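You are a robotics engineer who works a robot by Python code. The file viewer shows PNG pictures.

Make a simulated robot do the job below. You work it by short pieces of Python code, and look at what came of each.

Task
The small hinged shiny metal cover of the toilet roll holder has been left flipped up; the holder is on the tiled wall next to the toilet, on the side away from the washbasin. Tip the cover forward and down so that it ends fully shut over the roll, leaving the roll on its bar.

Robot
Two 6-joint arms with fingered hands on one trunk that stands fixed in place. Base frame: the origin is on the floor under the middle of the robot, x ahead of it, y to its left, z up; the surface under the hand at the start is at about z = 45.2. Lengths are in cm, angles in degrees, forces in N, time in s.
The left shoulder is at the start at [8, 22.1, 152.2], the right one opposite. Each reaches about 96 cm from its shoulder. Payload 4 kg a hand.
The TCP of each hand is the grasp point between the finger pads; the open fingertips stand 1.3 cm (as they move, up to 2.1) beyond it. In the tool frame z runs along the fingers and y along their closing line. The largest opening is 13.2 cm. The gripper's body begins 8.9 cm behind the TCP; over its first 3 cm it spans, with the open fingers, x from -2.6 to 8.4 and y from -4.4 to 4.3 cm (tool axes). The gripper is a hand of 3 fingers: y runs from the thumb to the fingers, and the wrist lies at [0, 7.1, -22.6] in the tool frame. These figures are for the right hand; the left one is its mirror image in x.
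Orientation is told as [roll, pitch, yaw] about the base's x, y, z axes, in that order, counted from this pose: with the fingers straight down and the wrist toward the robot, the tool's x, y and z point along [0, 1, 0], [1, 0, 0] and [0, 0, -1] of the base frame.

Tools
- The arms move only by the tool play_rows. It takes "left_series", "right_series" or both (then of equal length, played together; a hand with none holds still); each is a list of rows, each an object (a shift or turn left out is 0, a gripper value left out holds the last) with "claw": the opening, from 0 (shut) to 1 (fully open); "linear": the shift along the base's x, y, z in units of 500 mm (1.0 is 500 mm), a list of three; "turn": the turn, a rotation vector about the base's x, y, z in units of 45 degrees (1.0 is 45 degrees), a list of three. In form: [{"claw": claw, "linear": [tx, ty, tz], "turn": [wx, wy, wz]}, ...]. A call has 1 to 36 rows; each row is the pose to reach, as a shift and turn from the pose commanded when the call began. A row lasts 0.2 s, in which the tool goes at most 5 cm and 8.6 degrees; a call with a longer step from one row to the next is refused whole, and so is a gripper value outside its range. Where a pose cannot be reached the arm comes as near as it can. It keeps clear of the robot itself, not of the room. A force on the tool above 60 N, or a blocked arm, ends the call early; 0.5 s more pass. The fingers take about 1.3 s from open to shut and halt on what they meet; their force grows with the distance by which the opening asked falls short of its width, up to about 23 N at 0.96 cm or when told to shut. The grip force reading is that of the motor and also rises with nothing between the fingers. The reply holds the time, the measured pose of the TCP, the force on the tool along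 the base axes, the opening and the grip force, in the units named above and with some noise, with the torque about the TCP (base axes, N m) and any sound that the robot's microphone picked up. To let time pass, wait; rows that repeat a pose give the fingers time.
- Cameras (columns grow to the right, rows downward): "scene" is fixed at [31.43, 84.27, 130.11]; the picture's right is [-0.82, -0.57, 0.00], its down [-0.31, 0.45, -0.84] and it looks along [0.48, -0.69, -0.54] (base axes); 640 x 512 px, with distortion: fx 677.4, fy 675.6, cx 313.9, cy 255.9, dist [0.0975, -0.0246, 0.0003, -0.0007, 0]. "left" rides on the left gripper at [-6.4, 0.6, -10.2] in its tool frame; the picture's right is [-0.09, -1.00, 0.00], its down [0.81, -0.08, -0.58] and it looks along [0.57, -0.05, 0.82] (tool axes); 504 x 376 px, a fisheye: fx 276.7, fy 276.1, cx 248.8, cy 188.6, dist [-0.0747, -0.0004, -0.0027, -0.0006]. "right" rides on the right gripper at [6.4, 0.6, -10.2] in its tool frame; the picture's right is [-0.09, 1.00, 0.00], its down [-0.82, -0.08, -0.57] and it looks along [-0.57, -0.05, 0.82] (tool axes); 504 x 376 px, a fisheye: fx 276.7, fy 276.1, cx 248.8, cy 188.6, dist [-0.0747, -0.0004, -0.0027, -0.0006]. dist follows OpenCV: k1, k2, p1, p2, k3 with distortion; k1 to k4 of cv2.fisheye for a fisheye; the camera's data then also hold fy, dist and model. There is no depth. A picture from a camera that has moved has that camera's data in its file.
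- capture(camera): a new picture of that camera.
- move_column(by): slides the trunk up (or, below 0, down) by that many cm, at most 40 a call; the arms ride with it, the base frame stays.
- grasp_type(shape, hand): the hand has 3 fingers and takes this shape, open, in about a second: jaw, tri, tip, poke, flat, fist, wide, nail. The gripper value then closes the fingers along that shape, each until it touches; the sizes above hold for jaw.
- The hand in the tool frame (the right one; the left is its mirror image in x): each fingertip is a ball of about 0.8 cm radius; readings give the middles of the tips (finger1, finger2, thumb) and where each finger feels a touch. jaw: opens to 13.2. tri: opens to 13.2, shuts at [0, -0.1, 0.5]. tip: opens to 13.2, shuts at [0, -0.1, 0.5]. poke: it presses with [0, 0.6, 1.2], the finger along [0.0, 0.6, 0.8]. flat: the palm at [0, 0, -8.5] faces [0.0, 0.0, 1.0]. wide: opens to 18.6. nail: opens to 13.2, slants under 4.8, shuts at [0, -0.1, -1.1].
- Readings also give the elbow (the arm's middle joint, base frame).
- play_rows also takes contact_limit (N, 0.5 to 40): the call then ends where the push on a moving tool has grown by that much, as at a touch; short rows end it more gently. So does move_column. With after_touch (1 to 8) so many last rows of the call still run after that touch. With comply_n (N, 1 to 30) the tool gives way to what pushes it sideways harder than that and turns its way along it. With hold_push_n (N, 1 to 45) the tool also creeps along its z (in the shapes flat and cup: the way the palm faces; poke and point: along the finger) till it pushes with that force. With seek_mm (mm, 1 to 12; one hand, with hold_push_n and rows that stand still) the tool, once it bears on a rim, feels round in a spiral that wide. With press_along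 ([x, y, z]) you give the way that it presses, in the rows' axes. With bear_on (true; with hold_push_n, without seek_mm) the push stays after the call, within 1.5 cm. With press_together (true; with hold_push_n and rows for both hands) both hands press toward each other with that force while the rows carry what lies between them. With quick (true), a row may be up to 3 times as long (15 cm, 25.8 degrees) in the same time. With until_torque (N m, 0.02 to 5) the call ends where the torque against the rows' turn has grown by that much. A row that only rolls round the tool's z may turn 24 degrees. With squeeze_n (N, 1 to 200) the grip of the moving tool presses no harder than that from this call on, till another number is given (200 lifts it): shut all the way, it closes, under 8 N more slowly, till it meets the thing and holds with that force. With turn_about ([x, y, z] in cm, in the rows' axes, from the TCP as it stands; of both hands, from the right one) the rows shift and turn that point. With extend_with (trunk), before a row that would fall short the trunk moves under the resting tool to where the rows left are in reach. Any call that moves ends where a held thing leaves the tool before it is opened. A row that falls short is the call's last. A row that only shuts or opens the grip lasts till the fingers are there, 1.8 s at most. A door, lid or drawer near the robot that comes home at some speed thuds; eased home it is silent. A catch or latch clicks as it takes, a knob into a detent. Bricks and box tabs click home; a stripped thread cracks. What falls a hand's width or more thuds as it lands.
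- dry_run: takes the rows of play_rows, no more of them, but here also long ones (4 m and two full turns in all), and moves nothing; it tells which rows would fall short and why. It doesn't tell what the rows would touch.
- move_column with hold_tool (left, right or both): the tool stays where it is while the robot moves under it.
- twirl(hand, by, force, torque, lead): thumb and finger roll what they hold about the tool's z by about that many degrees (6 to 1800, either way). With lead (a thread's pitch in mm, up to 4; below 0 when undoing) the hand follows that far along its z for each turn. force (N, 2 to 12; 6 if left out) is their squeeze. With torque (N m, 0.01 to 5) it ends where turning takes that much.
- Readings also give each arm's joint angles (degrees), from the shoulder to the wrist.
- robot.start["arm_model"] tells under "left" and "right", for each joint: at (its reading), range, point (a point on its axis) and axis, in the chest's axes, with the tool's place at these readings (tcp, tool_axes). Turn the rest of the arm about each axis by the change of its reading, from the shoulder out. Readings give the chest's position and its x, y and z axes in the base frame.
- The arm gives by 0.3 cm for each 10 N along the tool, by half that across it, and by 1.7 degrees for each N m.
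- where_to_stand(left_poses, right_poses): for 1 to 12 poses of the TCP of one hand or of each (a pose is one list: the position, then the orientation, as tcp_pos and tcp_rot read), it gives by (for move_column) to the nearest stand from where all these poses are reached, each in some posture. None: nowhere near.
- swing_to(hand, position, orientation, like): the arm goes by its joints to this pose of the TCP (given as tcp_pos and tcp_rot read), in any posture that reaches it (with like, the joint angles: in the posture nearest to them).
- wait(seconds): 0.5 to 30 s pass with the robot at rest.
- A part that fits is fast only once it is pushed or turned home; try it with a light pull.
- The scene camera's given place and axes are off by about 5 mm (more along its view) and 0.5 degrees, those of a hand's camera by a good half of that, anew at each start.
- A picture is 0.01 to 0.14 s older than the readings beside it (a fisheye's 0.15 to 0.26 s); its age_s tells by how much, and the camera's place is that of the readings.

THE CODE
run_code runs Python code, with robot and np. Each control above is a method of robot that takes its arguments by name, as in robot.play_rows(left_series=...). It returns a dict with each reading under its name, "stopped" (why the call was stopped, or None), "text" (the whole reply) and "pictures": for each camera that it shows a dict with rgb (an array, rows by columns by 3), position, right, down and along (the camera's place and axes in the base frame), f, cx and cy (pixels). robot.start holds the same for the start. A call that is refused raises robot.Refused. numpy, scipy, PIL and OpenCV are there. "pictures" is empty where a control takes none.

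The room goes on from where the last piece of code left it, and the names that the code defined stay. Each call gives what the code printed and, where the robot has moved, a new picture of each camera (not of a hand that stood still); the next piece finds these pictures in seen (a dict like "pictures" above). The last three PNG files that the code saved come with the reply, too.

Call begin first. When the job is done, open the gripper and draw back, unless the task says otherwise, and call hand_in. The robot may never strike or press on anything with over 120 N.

Request:
begin()

```text
The code runs in /workdir/runs/start0.
clock: 0.0
left_tcp_pos: [72.82, 22.18, 99.18]
left_tcp_rot: [-0.1, -28.6, 0.0]
left_ft_force: [0.8, -0.5, 0.6]
left_wrist_torque: [0.01, -0.01, -0.01]
left_grip_width: 13.19
left_grasp_force: 0.2
left_shape: jaw
left_fingertips: [[-1.18, 7.33, 0.52], [1.18, 7.48, 0.56], [-0.02, -7.45, 0.44]]
left_joint angles: [0.0, 36.7, 0.0, 56.5, 0.0, -104.5, 0.0]
left_elbow: [33.75, 22.0, 124.42]
right_tcp_pos: [55.14, 9.37, 96.79]
right_tcp_rot: [-0.1, 0.1, 0.0]
right_ft_force: [0.3, 0.3, -0.1]
right_wrist_torque: [-0.05, -0.02, -0.01]
right_grip_width: 13.2
right_grasp_force: 0.1
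right_shape: jaw
right_fingertips: [[1.25, 7.46, 0.49], [-1.21, 7.43, 0.46], [-0.01, -7.5, 0.36]]
right_joint angles: [-30.2, 44.8, 0.0, 36.7, 21.0, -115.8, 33.6]
right_elbow: [33.02, -7.08, 128.26]
trunk travel left (down, up): [-77.5, 6.5]
chest position: [0.53, 0.24, 152.3]
chest axes: [[1.0, 0.0, -0.0035], [0.0, 1.0, -0.0009], [0.0035, 0.0009, 1.0]]
at 0 s; pictures: scene, right, left
```

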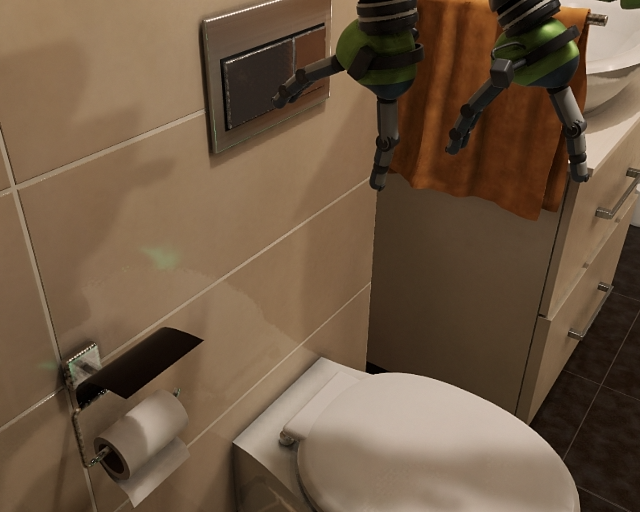

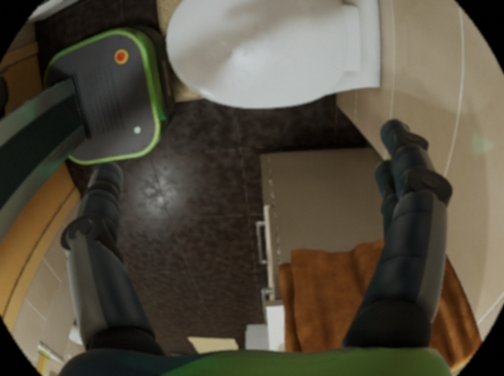

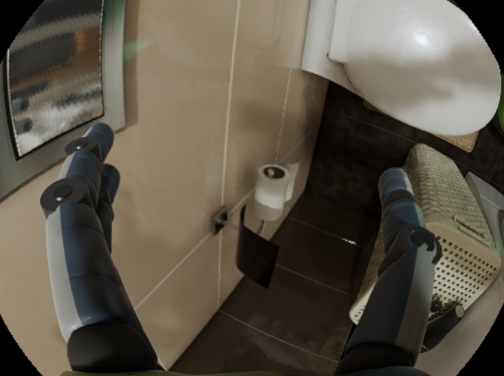

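```python
import cv2, numpy as np
from PIL import Image
S=robot.start
print(S.keys())
P=S['pictures']
for k,v in P.items():
    print(k,{a:(b if a!='rgb' else b.shape) for a,b in v.items()})
print(S['arm_model'])
def crop(p,box,sc,name,gain=1.0):
    im=np.clip(np.asarray(p['rgb']).astype(float)*gain,0,255).astype(np.uint8)
    c=Image.fromarray(im).crop(box); c=c.resize((c.width*sc,c.height*sc),Image.BICUBIC); c.save(name)
crop(P['scene'],(40,300,240,512),5,'a.png',1.5)
crop(P['left'],(190,140,330,310),6,'b.png',1.8)
```

```text
dict_keys(['stopped', 'text', 'clock', 'left_tcp_pos', 'left_tcp_rot', 'left_ft_force', 'left_wrist_torque', 'left_grip_width', 'left_grasp_force', 'left_shape', 'left_fingertips', 'left_joint angles', 'left_elbow', 'right_tcp_pos', 'right_tcp_rot', 'right_ft_force', 'right_wrist_torque', 'right_grip_width', 'right_grasp_force', 'right_shape', 'right_fingertips', 'right_joint angles', 'right_elbow', 'trunk travel left (down, up)', 'chest position', 'chest axes', 'pictures', 'arm_model'])
scene {'position': array([ 31.43,  84.27, 130.11]), 'right': array([-0.819 , -0.5738,  0.    ]), 'down': array([-0.3119,  0.4451, -0.8394]), 'along': array([ 0.4817, -0.6875, -0.5435]), 'f': 677.4, 'cx': 313.9, 'cy': 255.9, 'fy': 675.6, 'dist': array([ 0.0975, -0.0246,  0.0003, -0.0007,  0.    ]), 'model': 'radial', 'age_s': 0.031, 'rgb': (512, 640, 3)}
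right {'position': array([ 55.87,  15.69, 106.84]), 'right': array([ 0.9956, -0.0933, -0.0013]), 'down': array([-0.0756, -0.8143,  0.5755]), 'along': array([-0.0548, -0.5729, -0.8177]), 'f': 276.7, 'cx': 248.8, 'cy': 188.6, 'fy': 276.1, 'dist': array([-0.0747, -0.0004, -0.0027, -0.0006]), 'model': 'fisheye', 'age_s': 0.231, 'rgb': (376, 504, 3)}
left {'position': array([ 68.43,  15.7 , 108.25]), 'right': array([-0.8748, -0.093 , -0.4756]), 'down': array([-0.3411,  0.8153,  0.4679]), 'along': array([ 0.3442,  0.5715, -0.7449]), 'f': 276.7, 'cx': 248.8, 'cy': 188.6, 'fy': 276.1, 'dist': array([-0.0747, -0.0004, -0.0027, -0.0006]), 'model': 'fisheye', 'age_s': 0.217, 'rgb': (376, 504, 3)}
{'left': {'at': [0.0, 36.72, 0.0, 56.55, 0.0, -104.49, 0.02], 'range': [[-107.0, 107.0], [-66.0, 124.0], [0.0, 0.0], [2.0, 147.0], [-164.0, 164.0], [-115.0, 115.0], [-172.0, 172.0]], 'point': [[7.43, 21.94, 10.42], [7.47, 21.95, 0.06], [14.22, 21.95, -8.93], [33.02, 21.97, -27.64], [44.18, 21.97, -30.77], [67.39, 21.97, -29.36], [66.05, 21.98, -36.23]], 'axis': [[-0.0035, -0.0009, 1.0], [0.0, -1.0, -0.0009], [0.0, 0.0, 0.0], [0.0, -1.0, -0.0009], [-0.9982, 0.0001, -0.0604], [0.0, -1.0, -0.0009], [0.1912, -0.0009, 0.9816]], 'slides': [False, False, False, False, False, False, False], 'tcp': [72.14, 22.0, -52.52], 'tool_axes': [[-0.0004, 1.0, 0.0009], [0.8748, -0.0001, 0.4845], [0.4845, 0.001, -0.8748]]}, 'right': {'at': [-30.24, 44.82, 0.0, 36.71, 21.0, -115.78, 33.57], 'range': [[-107.0, 107.0], [-66.0, 124.0], [0.0, 0.0], [2.0, 147.0], [-164.0, 164.0], [-115.0, 115.0], [-172.0, 172.0]], 'point': [[7.43, -22.23, 10.38], [7.47, -22.22, 0.02], [14.34, -18.22, -7.93], [32.71, -7.53, -23.8], [41.6, -2.36, -29.13], [61.49, 9.23, -32.47], [57.02, 9.23, -37.86]], 'axis': [[0.0035, 0.0009, -1.0],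 [0.5036, -0.864, 0.001], [0.0, 0.0, 0.0], [0.5036, -0.864, 0.001], [0.8551, 0.4982, -0.1438], [0.4258, -0.8328, -0.3537], [-0.6383, 0.0005, -0.7698]], 'slides': [False, False, False, False, False, False, False], 'tcp': [54.55, 9.25, -55.07], 'tool_axes': [[-0.0002, 1.0, 0.0008], [1.0, 0.0002, 0.0058], [0.0058, 0.0008, -1.0]]}}
at 0 s; pictures: a.png, b.png
```

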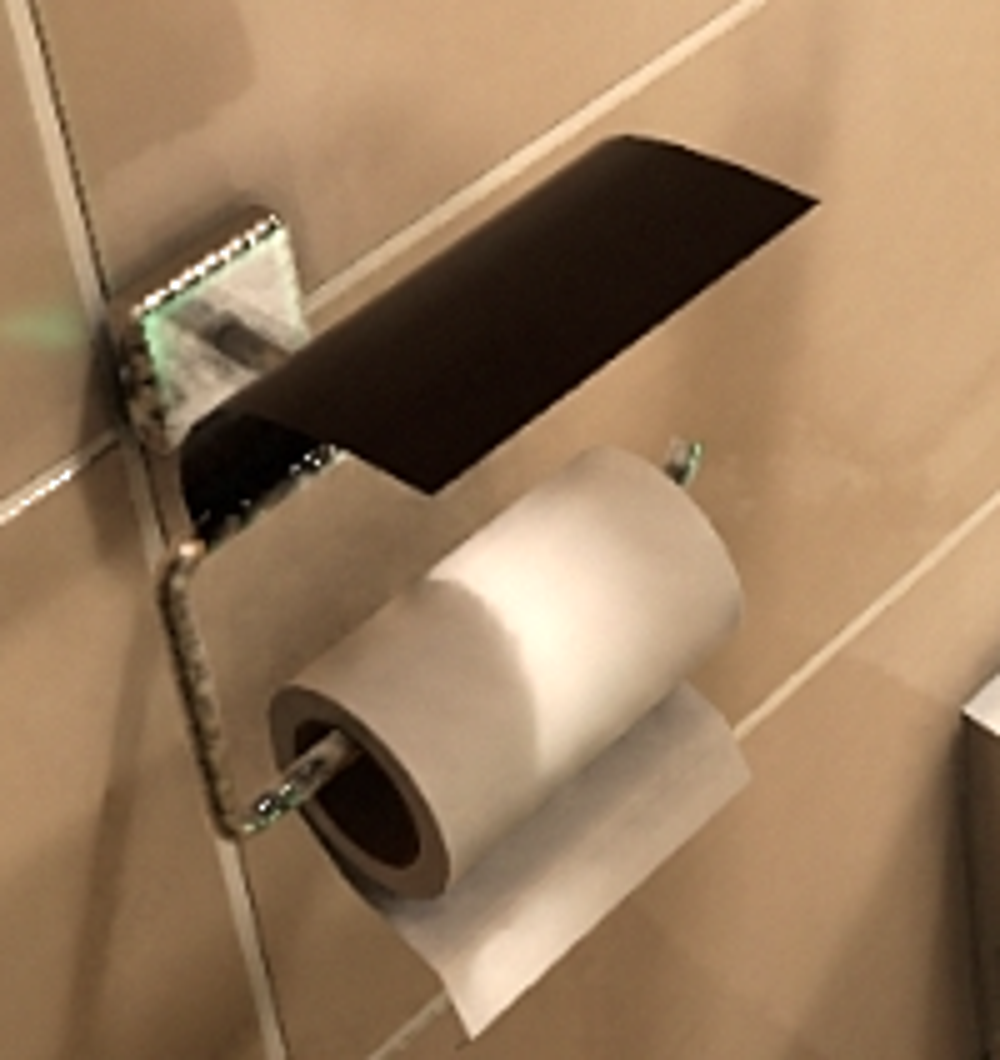

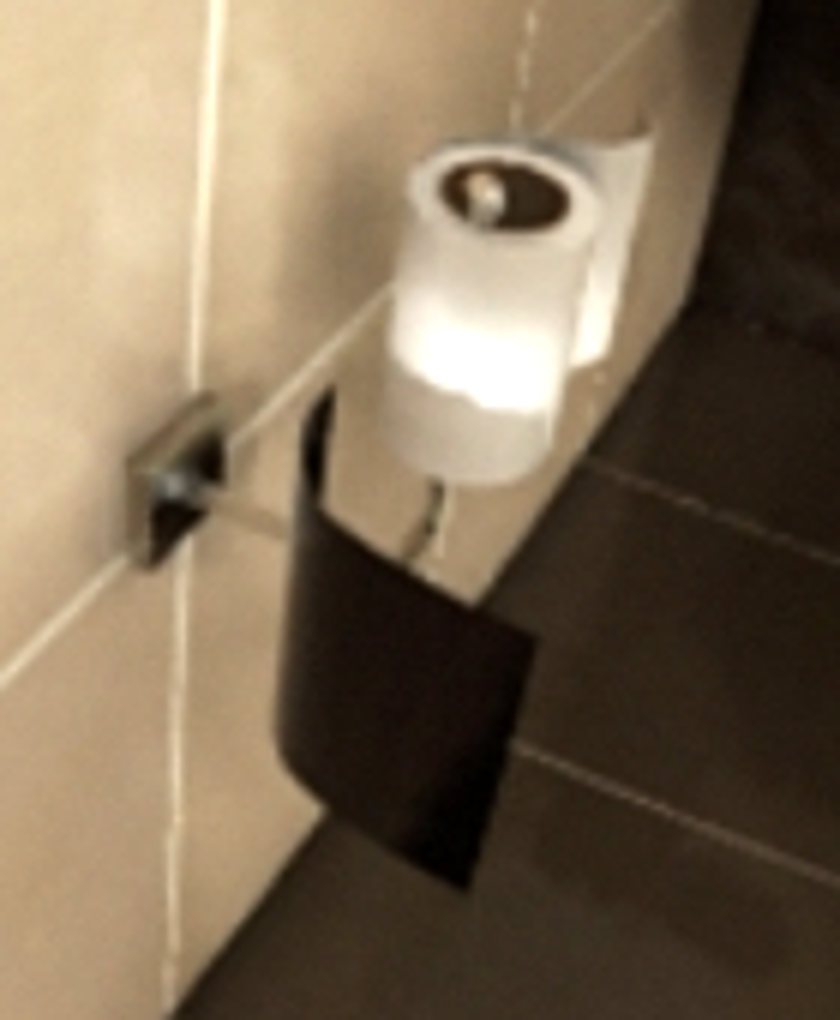

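```python
def ray(p,uv):
    K=np.array([[p['f'],0,p['cx']],[0,p['fy'],p['cy']],[0,0,1.]])
    pt=np.array(uv,float).reshape(1,1,2)
    if p['model']=='fisheye': n=cv2.fisheye.undistortPoints(pt,K,np.array(p['dist'],float).reshape(4,1))
    else: n=cv2.undistortPoints(pt,K,np.array(p['dist'],float))
    n=n.ravel(); d=n[0]*np.array(p['right'])+n[1]*np.array(p['down'])+np.array(p['along'])
    return np.array(p['position'],float), d/np.linalg.norm(d)
def proj(p,X):
    X=np.atleast_2d(np.array(X,float))-np.array(p['position'])
    c=np.stack([X@np.array(p['right']),X@np.array(p['down']),X@np.array(p['along'])],1)
    K=np.array([[p['f'],0,p['cx']],[0,p['fy'],p['cy']],[0,0,1.]])
    if p['model']=='fisheye': uv,_=cv2.fisheye.projectPoints(c.reshape(-1,1,3),np.zeros(3),np.zeros(3),K,np.array(p['dist'],float).reshape(4,1))
    else: uv,_=cv2.projectPoints(c,np.zeros(3),np.zeros(3),K,np.array(p['dist'],float))
    return uv.reshape(-1,2)
def tri(*obs):
    A=np.zeros((3,3));b=np.zeros(3);rs=[ray(p,uv) for p,uv in obs]
    for o,d in rs:
        M=np.eye(3)-np.outer(d,d);A+=M;b+=M@o
    X=np.linalg.solve(A,b)
    return X.round(2),[round(float(np.linalg.norm(np.cross(X-o,d))),2) for o,d in rs]
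def sA(x,y): return (P['scene'],(40+x/5-.5,300+y/5-.5))
def lB(x,y): return (P['left'],(190+x/6-.5,140+y/6-.5))
print('free corner near basin',tri(sA(820,202),lB(538,637)))
print('free corner far',tri(sA(432,494),lB(468,890)))
print('plate',tri(sA(215,322),lB(178,488)))
print('bar tip',tri(sA(688,445),lB(482,185)))
print('bar corner',tri(sA(235,832),lB(436,525)))
print('tail corner',tri(sA(750,775),lB(655,130)))
print('tail corner2',tri(sA(472,1040),lB(605,358)))
print('cover top basin side',tri(sA(622,135),lB(315,505)))
```

```text
free corner near basin (array([74.94, 43.7 , 81.43]), [0.16, 0.16])
free corner far (array([75.07, 54.61, 81.43]), [0.14, 0.14])
plate (array([88.6 , 50.13, 75.73]), [0.12, 0.12])
bar tip (array([83.38, 41.23, 67.5 ]), [0.11, 0.11])
bar corner (array([83.27, 55.64, 67.04]), [0.05, 0.05])
tail corner (array([80.89, 42.68, 57.97]), [0.02, 0.02])
tail corner2 (array([80.74, 52.53, 58.18]), [0.13, 0.13])
cover top basin side (array([81.48, 43.56, 80.35]), [0.28, 0.28])
at 0 s; pictures: none, as the robot has not moved
```

```python
for pit in (-35,-45,-60):
  for yaw in (0,20):
    poses=[[70,49,92,0,pit,yaw],[76,49,83,0,pit,yaw],[72,49,75,0,pit,yaw],[79,49,66,0,pit,yaw]]
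    r=robot.where_to_stand(left_poses=poses)
    print(pit,yaw,r['text'] if isinstance(r,dict) else r)
crop(P['left'],(0,0,504,376),2,'a.png',1.6)
crop(P['right'],(0,0,504,376),2,'b.png',1.6)
def onplane(p,uv,ax,val):
    o,d=ray(p,uv); return (o+d*(val-o[ax])/d[ax]).round(1)
for z in (0,30,45,60):
    print(z,[onplane(P['left'],uv,2,z) for uv in [(420,145),(455,160),(500,260),(352,318)]])
```

```text
-35 0 by: None
-35 20 by: None
-45 0 by: None
-45 20 by: None
-60 0 by: None
-60 20 by: None
0 [array([45.9, 47. ,  0. ]), array([27.8, 46.5,  0. ]), array([-33.1,  82.2,  -0. ]), array([ 32.5, 168.7,   0. ])]
30 [array([52.1, 38.3, 30. ]), array([39. , 37.9, 30. ]), array([-5. , 63.8, 30. ]), array([ 42.4, 126.3,  30. ])]
45 [array([55.3, 34. , 45. ]), array([44.7, 33.7, 45. ]), array([ 9.1, 54.6, 45. ]), array([ 47.4, 105.1,  45. ])]
60 [array([58.4, 29.7, 60. ]), array([50.3, 29.4, 60. ]), array([23.2, 45.3, 60. ]), array([52.4, 83.9, 60. ])]
at 0 s; pictures: scene, a.png, b.png
```

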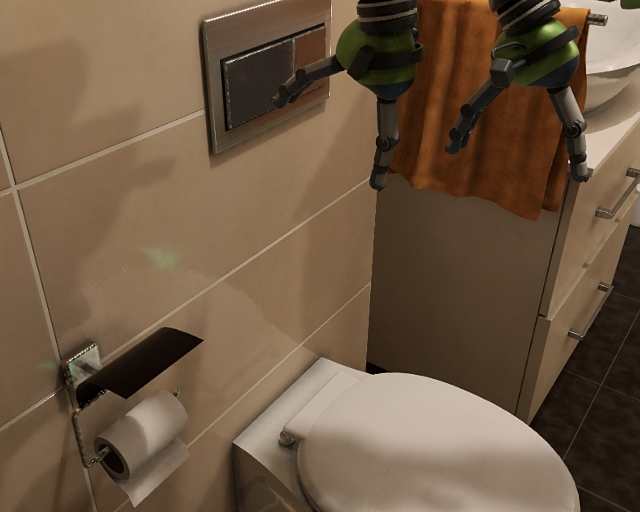

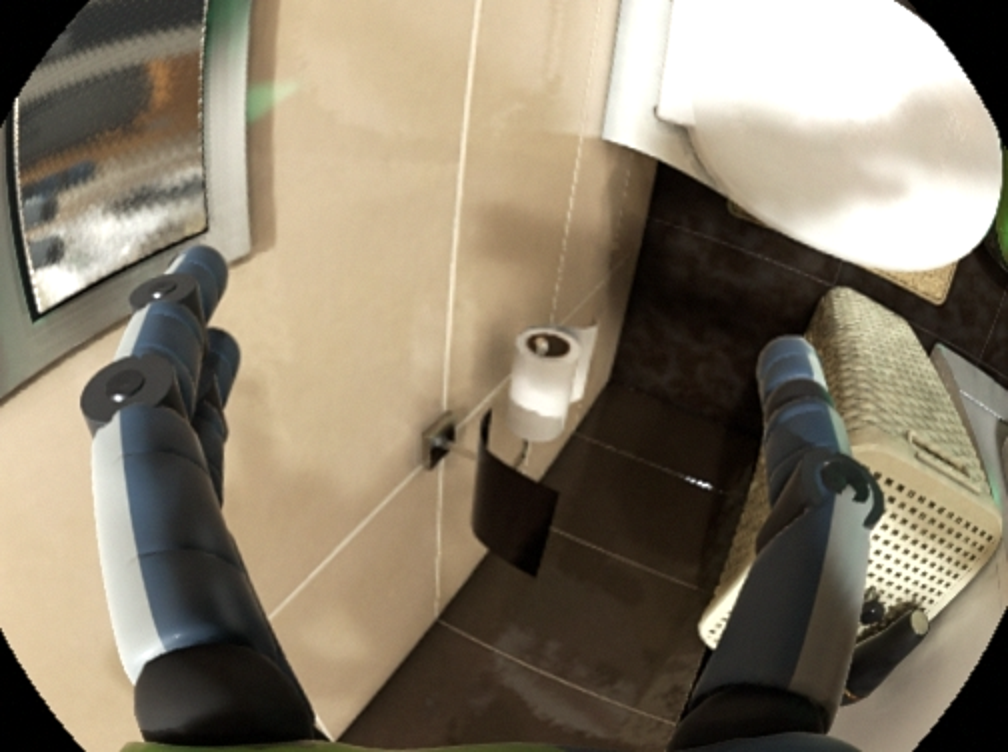

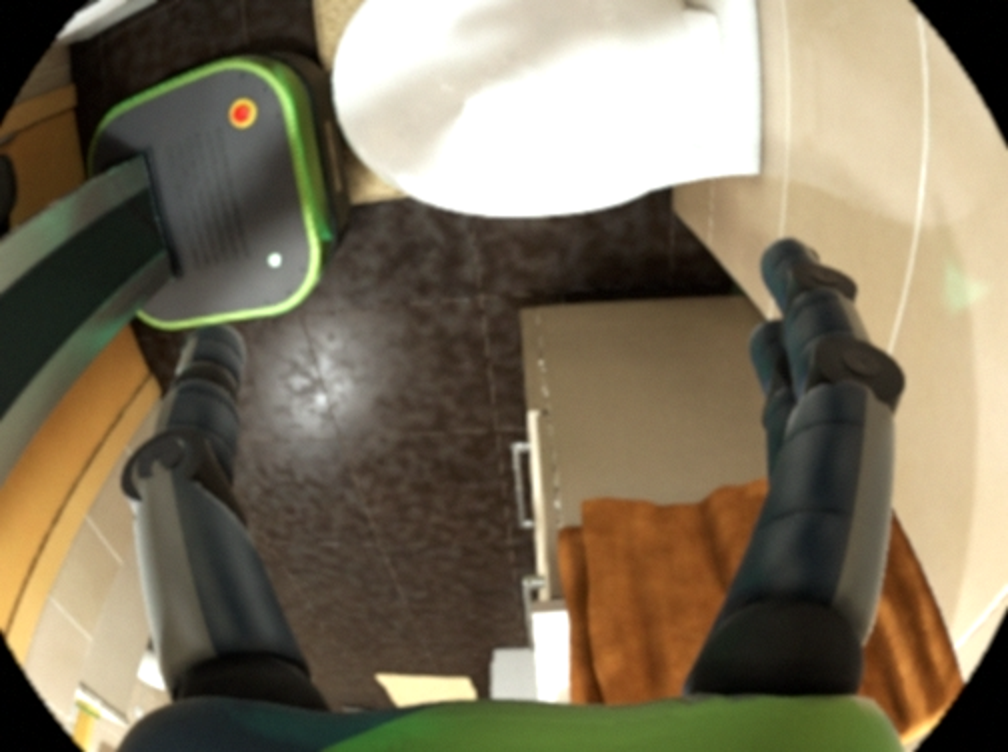

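```python
for pos in ([70,49,92],[76,49,83],[72,49,75],[79,49,66]):
  for rot in ([0,-20,0],[0,-45,0],[0,-45,20],[0,-70,20]):
    r=robot.where_to_stand(left_poses=[pos+rot])
    print(pos,rot,r['text'])
r=robot.dry_run(left_series=[{'linear':[0,27/50,-10/50]},{'linear':[3/50,27/50,-16/50]},{'linear':[6/50,27/50,-33/50]}]);print(r['text'])
```

```text
[70, 49, 92] [0, -20, 0] by: None
[70, 49, 92] [0, -45, 0] by: -20.0
[70, 49, 92] [0, -45, 20] by: -20.0
[70, 49, 92] [0, -70, 20] by: -20.0
[76, 49, 83] [0, -20, 0] by: None
[76, 49, 83] [0, -45, 0] by: -40.0
[76, 49, 83] [0, -45, 20] by: -40.0
[76, 49, 83] [0, -70, 20] by: -40.0
[72, 49, 75] [0, -20, 0] by: None
[72, 49, 75] [0, -45, 0] by: -40.0
[72, 49, 75] [0, -45, 20] by: -40.0
[72, 49, 75] [0, -70, 20] by: -40.0
[79, 49, 66] [0, -20, 0] by: None
[79, 49, 66] [0, -45, 0] by: -60.0
[79, 49, 66] [0, -45, 20] by: -60.0
[79, 49, 66] [0, -70, 20] by: -70.0
left hand would fall short: row 1, 2, 3 (row 1: the arm is stretched; short by 10.5 cm and 0.0 degrees; the last pose is in reach with the trunk moved by -55.0 cm; with extend_with the robot looks for a place from which the rows are in reach)
left fingertips at the last pose, as now bent (base frame): [[85.4, 47.9, 69.4], [85.4, 50.3, 69.4], [72.3, 49.1, 62.3]]
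at 0 s; pictures: scene
```

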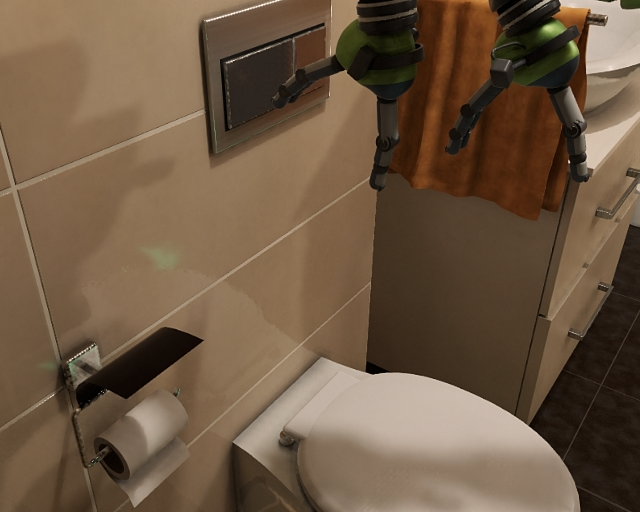

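```python
from scipy.spatial.transform import Rotation as R
R0=np.array([[0,1,0],[1,0,0],[0,0,-1.]]).T
def Rof(rpy): return R.from_euler('xyz',rpy,degrees=True)
def toolM(rpy): return Rof(rpy).as_matrix()@R0
last=robot.start
def rows_to(hand,pos,rot,step=3.0,dstep=6.0,n=None,st=None):
    st=st or last
    p0=np.array(st[hand+'_tcp_pos']); r0=Rof(st[hand+'_tcp_rot'])
    d=np.array(pos,float)-p0; rv=np.degrees((Rof(rot)*r0.inv()).as_rotvec())
    n=n or max(1,int(np.ceil(max(np.linalg.norm(d)/step,np.linalg.norm(rv)/dstep))))
    return [{'linear':list(d*(i+1)/n/50),'turn':list(rv*(i+1)/n/45)} for i in range(n)]
def show(r,h=('left',)):
    print('stopped:',r['stopped'])
    for k in h:
        print(k,'pos',r[k+'_tcp_pos'],'rot',r[k+'_tcp_rot'],'F',r[k+'_ft_force'],'T',r[k+'_wrist_torque'],'elbow',r[k+'_elbow'],'q',r[k+'_joint angles'])
    print('chest',r['chest position'],'t',r['clock'])
L=rows_to('left',[66,32,114],[0,-55,10],n=10); Rr=rows_to('right',[56,-2,118],[0,-40,0],n=10)
print(robot.dry_run(left_series=L,right_series=Rr)['text'])
```

```text
right hand would fall short: row 1, 2, 3, 4, 5, 6, 7, 8, 9, 10 (row 1: joint 5 at its end (1 is at the shoulder); short by 2.4 cm and 4.0 degrees; no clear posture reaches the last pose from here; it does with the tool turned by [16.0, -21.0, 14.0] degrees about the base axes; with extend_with the robot looks for a place from which the rows are in reach)
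left fingertips at the last pose, as now bent (base frame): [[70.7, 31.5, 119.9], [70.2, 33.9, 119.9], [62.0, 31.2, 107.7]]
right fingertips at the last pose, as now bent (base frame): [[61.9, -0.9, 122.4], [61.9, -3.3, 122.4], [50.4, -2.1, 112.9]]
at 0 s; pictures: scene
```

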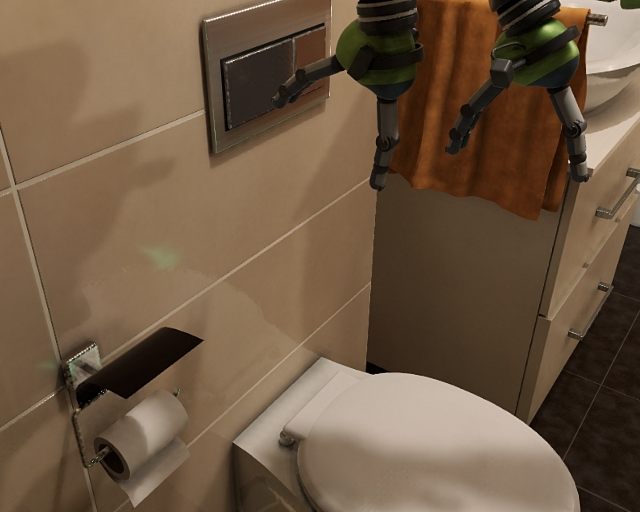

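```python
for pos,rot in (([60,-2,116],[0,-65,10]),([62,0,114],[0,-60,20]),([60,-4,118],[0,-75,15])):
    Rr=rows_to('right',pos,rot,n=14); L=rows_to('left',[66,32,114],[0,-55,10],n=14)
    print(robot.dry_run(left_series=L,right_series=Rr)['text'])
```

```text
right hand would fall short: row 1, 2, 3, 4, 5, 6, 7, 8, 9, 10, 11, 12, 13, 14 (row 1: joint 5 at its end (1 is at the shoulder); short by 1.6 cm and 4.0 degrees; another posture of the arm reaches the last pose; with extend_with the robot looks for a place from which the rows are in reach)
left fingertips at the last pose, as now bent (base frame): [[70.7, 31.5, 119.9], [70.2, 33.9, 119.9], [62.0, 31.2, 107.7]]
right fingertips at the last pose, as now bent (base frame): [[63.2, -0.3, 122.6], [63.6, -2.6, 122.6], [57.2, -2.6, 109.1]]
right hand would fall short: row 1, 2, 3, 4, 5, 6, 7, 8, 9, 10, 11, 12, 13, 14 (row 1: joint 5 at its end (1 is at the shoulder); short by 1.5 cm and 4.0 degrees; another posture of the arm reaches the last pose; with extend_with the robot looks for a place from which the rows are in reach)
left fingertips at the last pose, as now bent (base frame): [[70.7, 31.5, 119.9], [70.2, 33.9, 119.9], [62.0, 31.2, 107.7]]
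right fingertips at the last pose, as now bent (base frame): [[65.4, 2.5, 120.2], [66.2, 0.2, 120.2], [58.7, -1.2, 107.4]]
right hand would fall short: row 1, 2, 3, 4, 5, 6, 7, 8, 9, 10, 11, 12, 13, 14 (row 1: joint 5 at its end (1 is at the shoulder); short by 1.8 cm and 5.0 degrees; another posture of the arm reaches the last pose; with extend_with the robot looks for a place from which the rows are in reach)
left fingertips at the last pose, as now bent (base frame): [[70.7, 31.5, 119.9], [70.2, 33.9, 119.9], [62.0, 31.2, 107.7]]
right fingertips at the last pose, as now bent (base frame): [[61.9, -2.3, 125.1], [62.5, -4.6, 125.1], [58.4, -4.5, 110.7]]
at 0 s; pictures: scene
```

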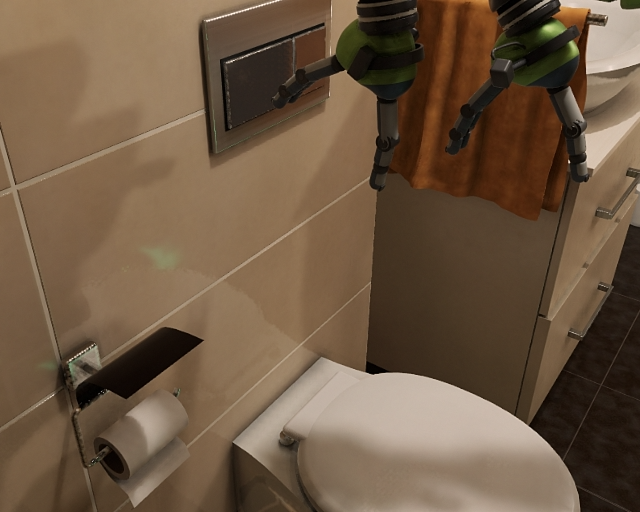

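```python
from scipy.optimize import least_squares
AM=S['arm_model']
def fk(hand,q,st=None,dz=0):
    st=st or last
    m=AM[hand]; Rm=np.eye(3); t=np.zeros(3); pts=[]
    for i in range(7):
        ax=np.array(m['axis'][i]); p=np.array(m['point'][i]); pts.append(Rm@p+t)
        if np.linalg.norm(ax)<.5: continue
        Ri=R.from_rotvec(ax/np.linalg.norm(ax)*np.radians(q[i]-m['at'][i])).as_matrix()
        t=t+Rm@(p-Ri@p); Rm=Rm@Ri
    C=np.array(st['chest axes']).T; c=np.array(st['chest position'])+[0,0,dz]
    return C@(Rm@np.array(m['tcp'])+t)+c, C@Rm@np.array(m['tool_axes']).T, np.array([C@p+c for p in pts])
def rpy_of(M): return R.from_matrix(M@R0.T).as_euler('xyz',degrees=True)
def ik(hand,pos,rot,q0,dz=0):
    idx=[0,1,3,4,5,6]; M=toolM(rot)
    def f(x):
        q=np.zeros(7);q[idx]=x;p,Mm,_=fk(hand,q,dz=dz)
        return np.r_[p-pos,20*R.from_matrix(Mm@M.T).as_rotvec()]
    s=least_squares(f,np.array(q0)[idx]); q=np.zeros(7);q[idx]=s.x
    return q.round(1),round(float(np.linalg.norm(s.fun)),2),fk(hand,q,dz=dz)[2][3].round(0)
for h in ('left','right'):
    p,M,pts=fk(h,last[h+'_joint angles']);print(p,rpy_of(M),pts[3])
for pos,rot in (([60,-2,116],[0,-65,10]),([62,0,114],[0,-60,20]),([64,-2,114],[0,-70,20]),([66,-4,116],[0,-75,15])):
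    print('right',pos,rot,ik('right',pos,rot,last['right_joint angles']))
for dz in (-40,-45,-50):
  for rot in ([0,-45,10],[0,-55,10],[0,-65,15]):
    print(dz,rot)
    for pos in ([66,49,92],[76,49,84],[72,49,75],[80,49,66]):
        print('   ',pos,ik('left',pos,rot,last['left_joint angles'],dz))
```

```text
[72.44184006 22.18955824 99.45034797] [-3.58253815e-03 -2.86989308e+01  4.84724332e-03] [ 33.44355811  22.185124   124.5157739 ]
[54.88119837  9.38626589 97.00839122] [-0.04855544 -0.08919844 -0.04431381] [ 33.15971636  -7.33318961 128.38212837]
right [60, -2, 116] [0, -65, 10] (array([ -26. ,    7.2,    0. ,  117.5,   -6.8, -100.5,   13.3]), 0.0, array([ 16., -18., 116.]))
right [62, 0, 114] [0, -60, 20] (array([ -23. ,   11.8,    0. ,  110.5,   -1. , -102.2,    2.6]), 0.0, array([ 18., -18., 116.]))
right [64, -2, 114] [0, -70, 20] (array([-19.5,   7.6,   0. , 110.4,   0.3, -88. ,  -0.5]), 0.0, array([ 16., -19., 116.]))
right [66, -4, 116] [0, -75, 15] (array([-18.3,   7.9,   0. , 110.6,  -1.9, -83.5,   2.9]), 0.0, array([ 16., -19., 116.]))
-40 [0, -45, 10]
    [66, 49, 92] (array([  27.8,   45. ,    0. ,   96.7,    2.2, -136.9,  -16.1]), 0.0, array([34., 36., 88.]))
    [76, 49, 84] (array([  23.5,   49.6,    0. ,   70.9,    1.3, -115.6,  -12.9]), 0.0, array([36., 35., 91.]))
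    [72, 49, 75] (array([  25.1,   38. ,    0. ,   76.6,    1.4, -109.8,  -14.6]), 0.0, array([32., 33., 85.]))
    [80, 49, 66] (array([ 22.1,  52.8,   0. ,  34. ,   1.1, -81.9, -12.2]), 0.0, array([38., 34., 93.]))
-40 [0, -55, 10]
    [66, 49, 92] (array([  29. ,   39.1,    0. ,  104.2,    6.2, -128.9,  -14.5]), 0.0, array([31., 35., 86.]))
    [76, 49, 84] (array([  24.3,   42.8,    0. ,   80.1,    3.9, -108.3,  -12.6]), 0.0, array([34., 34., 87.]))
    [72, 49, 75] (array([  26. ,   31.7,    0. ,   83.9,    4.2, -101.1,  -14.7]), 0.0, array([29., 32., 82.]))
    [80, 49, 66] (array([ 22.8,  43.1,   0. ,  48.5,   3.4, -77. , -13.1]), 0.0, array([34., 33., 88.]))
-40 [0, -65, 15]
    [66, 49, 92] (array([  28.5,   32.5,    0. ,  110.9,    6.4, -118.9,   -9.1]), 0.0, array([29., 33., 83.]))
    [76, 49, 84] (array([ 23.6,  36.1,   0. ,  87.4,   3.6, -98.7,  -7.2]), 0.0, array([31., 32., 84.]))
    [72, 49, 75] (array([ 25.3,  25.4,   0. ,  89.4,   4.3, -90.1,  -9.4]), 0.0, array([26., 31., 80.]))
    [80, 49, 66] (array([ 22. ,  36.1,   0. ,  56.5,   3.2, -67.7,  -7.6]), 0.0, array([31., 32., 84.]))
-45 [0, -45, 10]
    [66, 49, 92] (array([  27.8,   50.7,    0. ,   96. ,    2.5, -141.9,  -15.8]), 0.0, array([36., 37., 86.]))
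    [76, 49, 84] (array([  23.5,   53.5,    0. ,   72.2,    1.4, -120.8,  -12.8]), 0.0, array([38., 35., 88.]))
    [72, 49, 75] (array([  25.1,   41.1,    0. ,   80. ,    1.4, -116.2,  -14.4]), 0.0, array([33., 34., 82.]))
    [80, 49, 66] (array([ 22.1,  51.4,   0. ,  45. ,   1. , -91.5, -12.1]), 0.0, array([37., 34., 87.]))
-45 [0, -55, 10]
    [66, 49, 92] (array([  29. ,   44.9,    0. ,  104. ,    6.8, -134.4,  -13.7]), 0.0, array([33., 36., 83.]))
    [76, 49, 84] (array([  24.3,   46.8,    0. ,   81.8,    4. , -113.9,  -12.2]), 0.0, array([35., 35., 84.]))
    [72, 49, 75] (array([  26. ,   34.7,    0. ,   87.6,    4.3, -107.8,  -14.2]), 0.0, array([30., 33., 79.]))
    [80, 49, 66] (array([ 22.8,  43. ,   0. ,  57. ,   3.3, -85.4, -12.7]), 0.0, array([34., 33., 82.]))
-45 [0, -65, 15]
    [66, 49, 92] (array([  28.5,   38.4,    0. ,  111.3,    6.9, -125.2,   -8.2]), 0.0, array([31., 35., 80.]))
    [76, 49, 84] (array([  23.6,   40. ,    0. ,   89.6,    3.7, -104.9,   -6.8]), 0.0, array([33., 33., 81.]))
    [72, 49, 75] (array([ 25.3,  28.3,   0. ,  93.6,   4.4, -97.2,  -8.8]), 0.0, array([27., 31., 76.]))
    [80, 49, 66] (array([ 22. ,  36.1,   0. ,  64.7,   3. , -76. ,  -7.1]), 0.0, array([31., 32., 79.]))
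-50 [0, -45, 10]
    [66, 49, 92] (array([  27.8,   56.7,    0. ,   94.2,    2.7, -146.1,  -15.5]), 0.0, array([38., 38., 85.]))
    [76, 49, 84] (array([  23.5,   58.1,    0. ,   72.1,    1.4, -125.4,  -12.7]), 0.0, array([39., 36., 86.]))
    [72, 49, 75] (array([  25.1,   44.9,    0. ,   82.1,    1.5, -122.1,  -14.2]), 0.0, array([34., 35., 78.]))
    [80, 49, 66] (array([ 22.1,  52.3,   0. ,  51.7,   1.1, -99.1, -11.9]), 0.0, array([38., 34., 82.]))
-50 [0, -55, 10]
    [66, 49, 92] (array([  29. ,   51.1,    0. ,  102.7,    7.4, -139.3,  -12.8]), 0.0, array([36., 38., 82.]))
    [76, 49, 84] (array([  24.3,   51.4,    0. ,   82.3,    4.2, -119. ,  -11.8]), 0.0, array([37., 35., 82.]))
    [72, 49, 75] (array([  26. ,   38.5,    0. ,   90.1,    4.5, -114.1,  -13.7]), 0.0, array([32., 34., 75.]))
    [80, 49, 66] (array([ 22.8,  44.3,   0. ,  63. ,   3.3, -92.7, -12.2]), 0.0, array([35., 33., 78.]))
-50 [0, -65, 15]
    [66, 49, 92] (array([  28.5,   44.8,    0. ,  110.6,    7.5, -130.8,   -7.3]), 0.0, array([34., 36., 78.]))
    [76, 49, 84] (array([  23.6,   44.6,    0. ,   90.7,    3.8, -110.5,   -6.4]), 0.0, array([35., 34., 78.]))
    [72, 49, 75] (array([  25.3,   32. ,    0. ,   96.7,    4.5, -104. ,   -8.3]), 0.0, array([29., 32., 73.]))
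    [80, 49, 66] (array([ 22. ,  37.4,   0. ,  70.8,   3. , -83.4,  -6.7]), 0.0, array([32., 32., 75.]))
at 0 s; pictures: none, as the robot has not moved
```

```python
for dz in (-33,-36):
  for rot in ([0,-55,0],[0,-62,0]):
    print(dz,rot)
    for pos in ([70,49,87],[76,49,85],[72,49,75],[80,49,66]):
        print('   ',pos,ik('left',pos,rot,last['left_joint angles'],dz))
L=rows_to('left',[66,32,116],[0,-62,0],step=2.5,dstep=4)
print(robot.dry_run(left_series=L)['text'])
last=robot.play_rows(left_series=L);show(last)
last=robot.move_column(by=-20);show(last,('left','right'))
```

```text
-33 [0, -55, 0]
    [70, 49, 87] (array([  29.4,   33.6,    0. ,   89.6,    7.8, -109.9,  -25.9]), 0.0, array([29., 34., 90.]))
    [76, 49, 85] (array([  26.6,   40.3,    0. ,   73.9,    6.8, -100.6,  -24.5]), 0.0, array([32., 34., 93.]))
    [72, 49, 75] (array([ 28.4,  30.5,   0. ,  73.9,   7.1, -91.1, -27.4]), 0.0, array([28., 33., 89.]))
    [80, 49, 66] (array([ 24.9,  55.6,   0. ,  12.1,   7.6, -54. , -28.6]), 0.19, array([ 38.,  36., 101.]))
-33 [0, -62, 0]
    [70, 49, 87] (array([  30.6,   29.7,    0. ,   92.9,   11.3, -103.1,  -26.1]), 0.0, array([27., 33., 89.]))
    [76, 49, 85] (array([ 27.5,  36.2,   0. ,  77.9,  10. , -94.4, -25. ]), 0.0, array([30., 34., 91.]))
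    [72, 49, 75] (array([ 29.5,  26.8,   0. ,  76.6,  10.7, -84.2, -28.8]), 0.0, array([26., 32., 88.]))
    [80, 49, 66] (array([ 25.8,  46.8,   0. ,  26.3,  11.7, -53.7, -31.1]), 0.0, array([35., 35., 96.]))
-36 [0, -55, 0]
    [70, 49, 87] (array([  29.4,   35.8,    0. ,   91.2,    8. , -113.7,  -25.3]), 0.0, array([30., 34., 88.]))
    [76, 49, 85] (array([  26.6,   42.1,    0. ,   76. ,    6.9, -104.4,  -24.1]), 0.0, array([33., 35., 91.]))
    [72, 49, 75] (array([ 28.4,  31.4,   0. ,  77.5,   7.1, -95.5, -26.9]), 0.0, array([28., 33., 86.]))
    [80, 49, 66] (array([ 25. ,  47.9,   0. ,  32.8,   6.8, -67.2, -26.9]), 0.0, array([36., 35., 94.]))
-36 [0, -62, 0]
    [70, 49, 87] (array([  30.6,   31.9,    0. ,   94.8,   11.5, -107.1,  -25.3]), 0.0, array([28., 34., 86.]))
    [76, 49, 85] (array([ 27.5,  37.9,   0. ,  80.2,  10.1, -98.3, -24.3]), 0.0, array([31., 34., 89.]))
    [72, 49, 75] (array([ 29.5,  27.6,   0. ,  80.4,  10.6, -88.7, -27.9]), 0.0, array([26., 32., 85.]))
    [80, 49, 66] (array([ 25.8,  42.6,   0. ,  39.4,  10.6, -62.5, -29.1]), 0.0, array([33., 34., 91.]))
every row is in reach
left fingertips at the last pose, as now bent (base frame): [[69.8, 30.7, 122.4], [69.8, 33.1, 122.4], [62.7, 31.9, 109.3]]
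stopped: None
left pos [66.14, 32.01, 115.81] rot [0.2, -62.0, -0.2] F [-0.3, -0.4, 0.7] T [0.0, 0.0, 0.03] elbow [19.78, 24.83, 116.63] q [13.5, 12.8, 0.0, 111.9, 5.1, -103.0, -11.4]
chest [0.46, 0.13, 152.29] t 2.5
stopped: None
left pos [65.88, 32.11, 95.9] rot [0.2, -62.0, -0.2] F [0.4, 0.0, -0.2] T [0.01, 0.02, 0.01] elbow [19.46, 24.74, 96.49] q [13.5, 12.7, 0.0, 112.1, 5.1, -103.1, -11.4]
right pos [55.21, 9.47, 76.86] rot [-0.1, 0.1, 0.0] F [0.4, 0.1, -0.3] T [0.0, -0.02, -0.02] elbow [33.47, -7.3, 108.58] q [-30.2, 45.1, 0.0, 36.1, 21.0, -115.6, 33.5]
chest [0.46, 0.11, 132.17] t 5.5
at 5 s; pictures: scene, right, left
```

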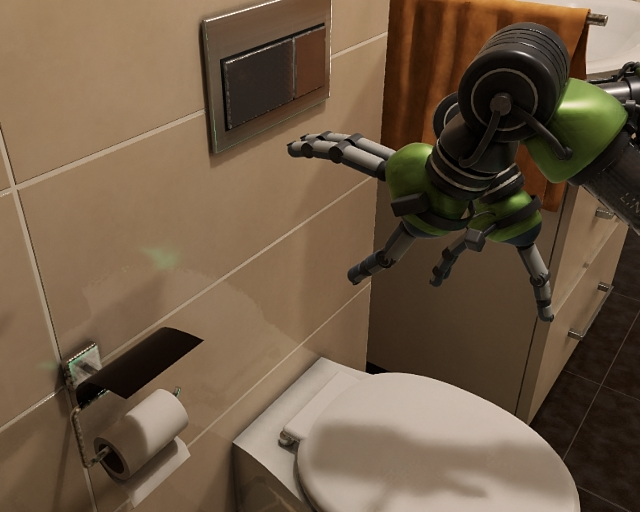

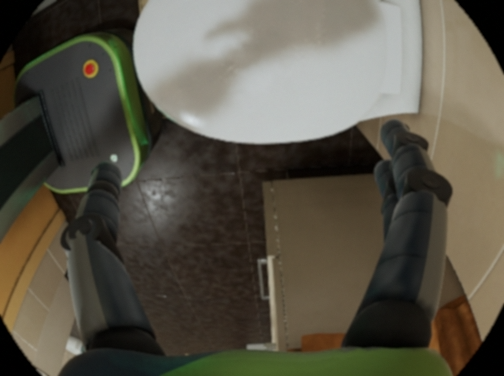

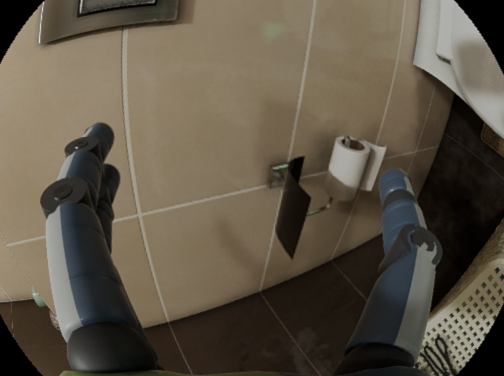

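```python
V1=dict(seen)
last=robot.move_column(by=-15);show(last,('left','right'))
robot.wait(seconds=0.6)
p=robot.capture(camera='left')['pictures']['left'];V2l=p
crop(p,(0,0,504,376),2,'a.png',1.6)
```

```text
stopped: None
left pos [66.04, 31.98, 80.93] rot [0.2, -62.0, -0.2] F [0.6, 0.2, 0.5] T [-0.01, 0.0, -0.02] elbow [19.87, 24.9, 81.36] q [13.5, 12.8, 0.0, 112.0, 5.1, -103.1, -11.4]
right pos [55.14, 9.42, 61.81] rot [-0.1, 0.1, 0.0] F [0.3, -0.2, 0.4] T [-0.02, 0.03, -0.01] elbow [33.19, -7.38, 93.39] q [-30.2, 45.2, 0.0, 36.1, 21.0, -115.6, 33.5]
chest [0.35, 0.32, 117.18] t 7.9
at 9 s; pictures: scene, right, left, a.png
```

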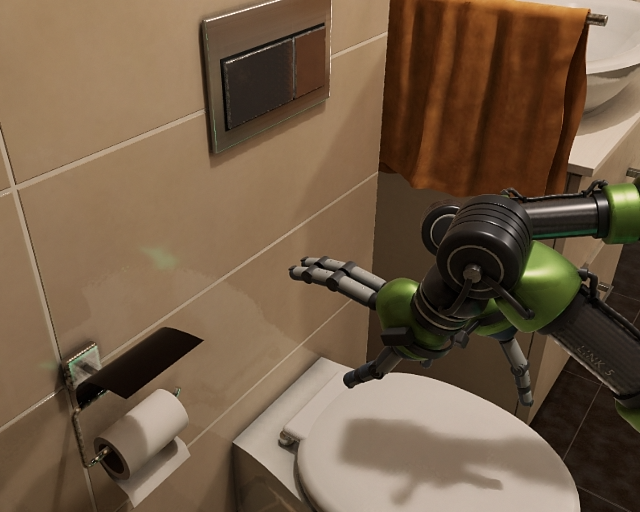

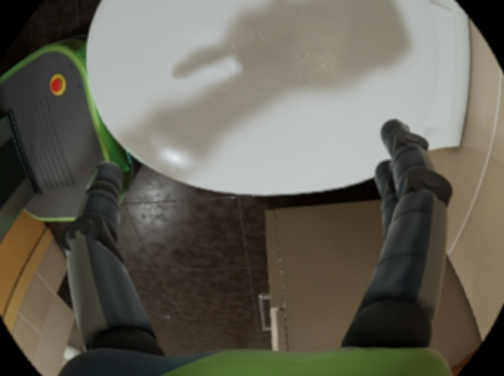

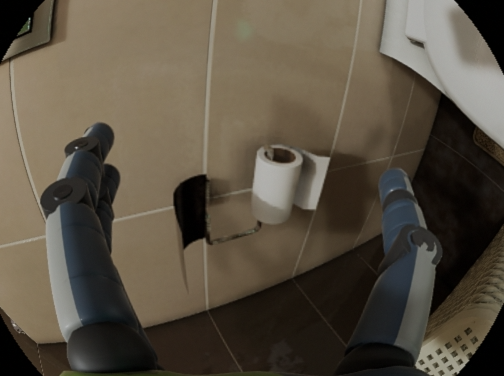

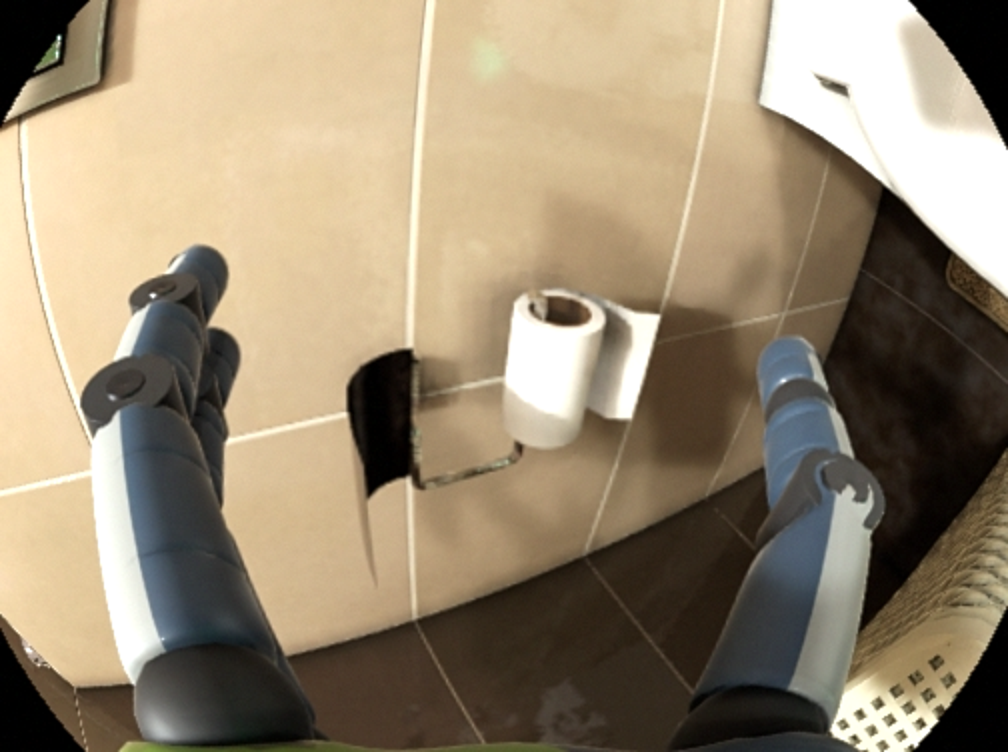

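```python
V2=dict(seen)
crop(V2l,(160,130,340,310),6,'a.png',2.0)
crop(V1['left'],(250,120,400,280),6,'b.png',2.0)
print('scene profile far side (y=54.6)',[onplane(*sA(*uv),1,54.6) for uv in [(432,494),(340,448),(260,415),(225,408),(195,430),(181,470),(186,515),(196,538)]])
print('scene near side (y=43.7)',[onplane(*sA(*uv),1,43.7) for uv in [(820,202),(760,175),(700,152),(650,137),(622,135)]])
```

```text
scene profile far side (y=54.6) [array([74.9, 54.6, 81.4]), array([77.7, 54.6, 81.1]), array([80.2, 54.6, 80.7]), array([81.4, 54.6, 80.2]), array([82.7, 54.6, 78.9]), array([83.6, 54.6, 77.3]), array([83.8, 54.6, 75.8]), array([83.7, 54.6, 75.2])]
scene near side (y=43.7) [array([74.8, 43.7, 81.4]), array([76.6, 43.7, 81.3]), array([78.4, 43.7, 81.1]), array([80.1, 43.7, 80.8]), array([81. , 43.7, 80.4])]
at 9 s; pictures: a.png, b.png
```

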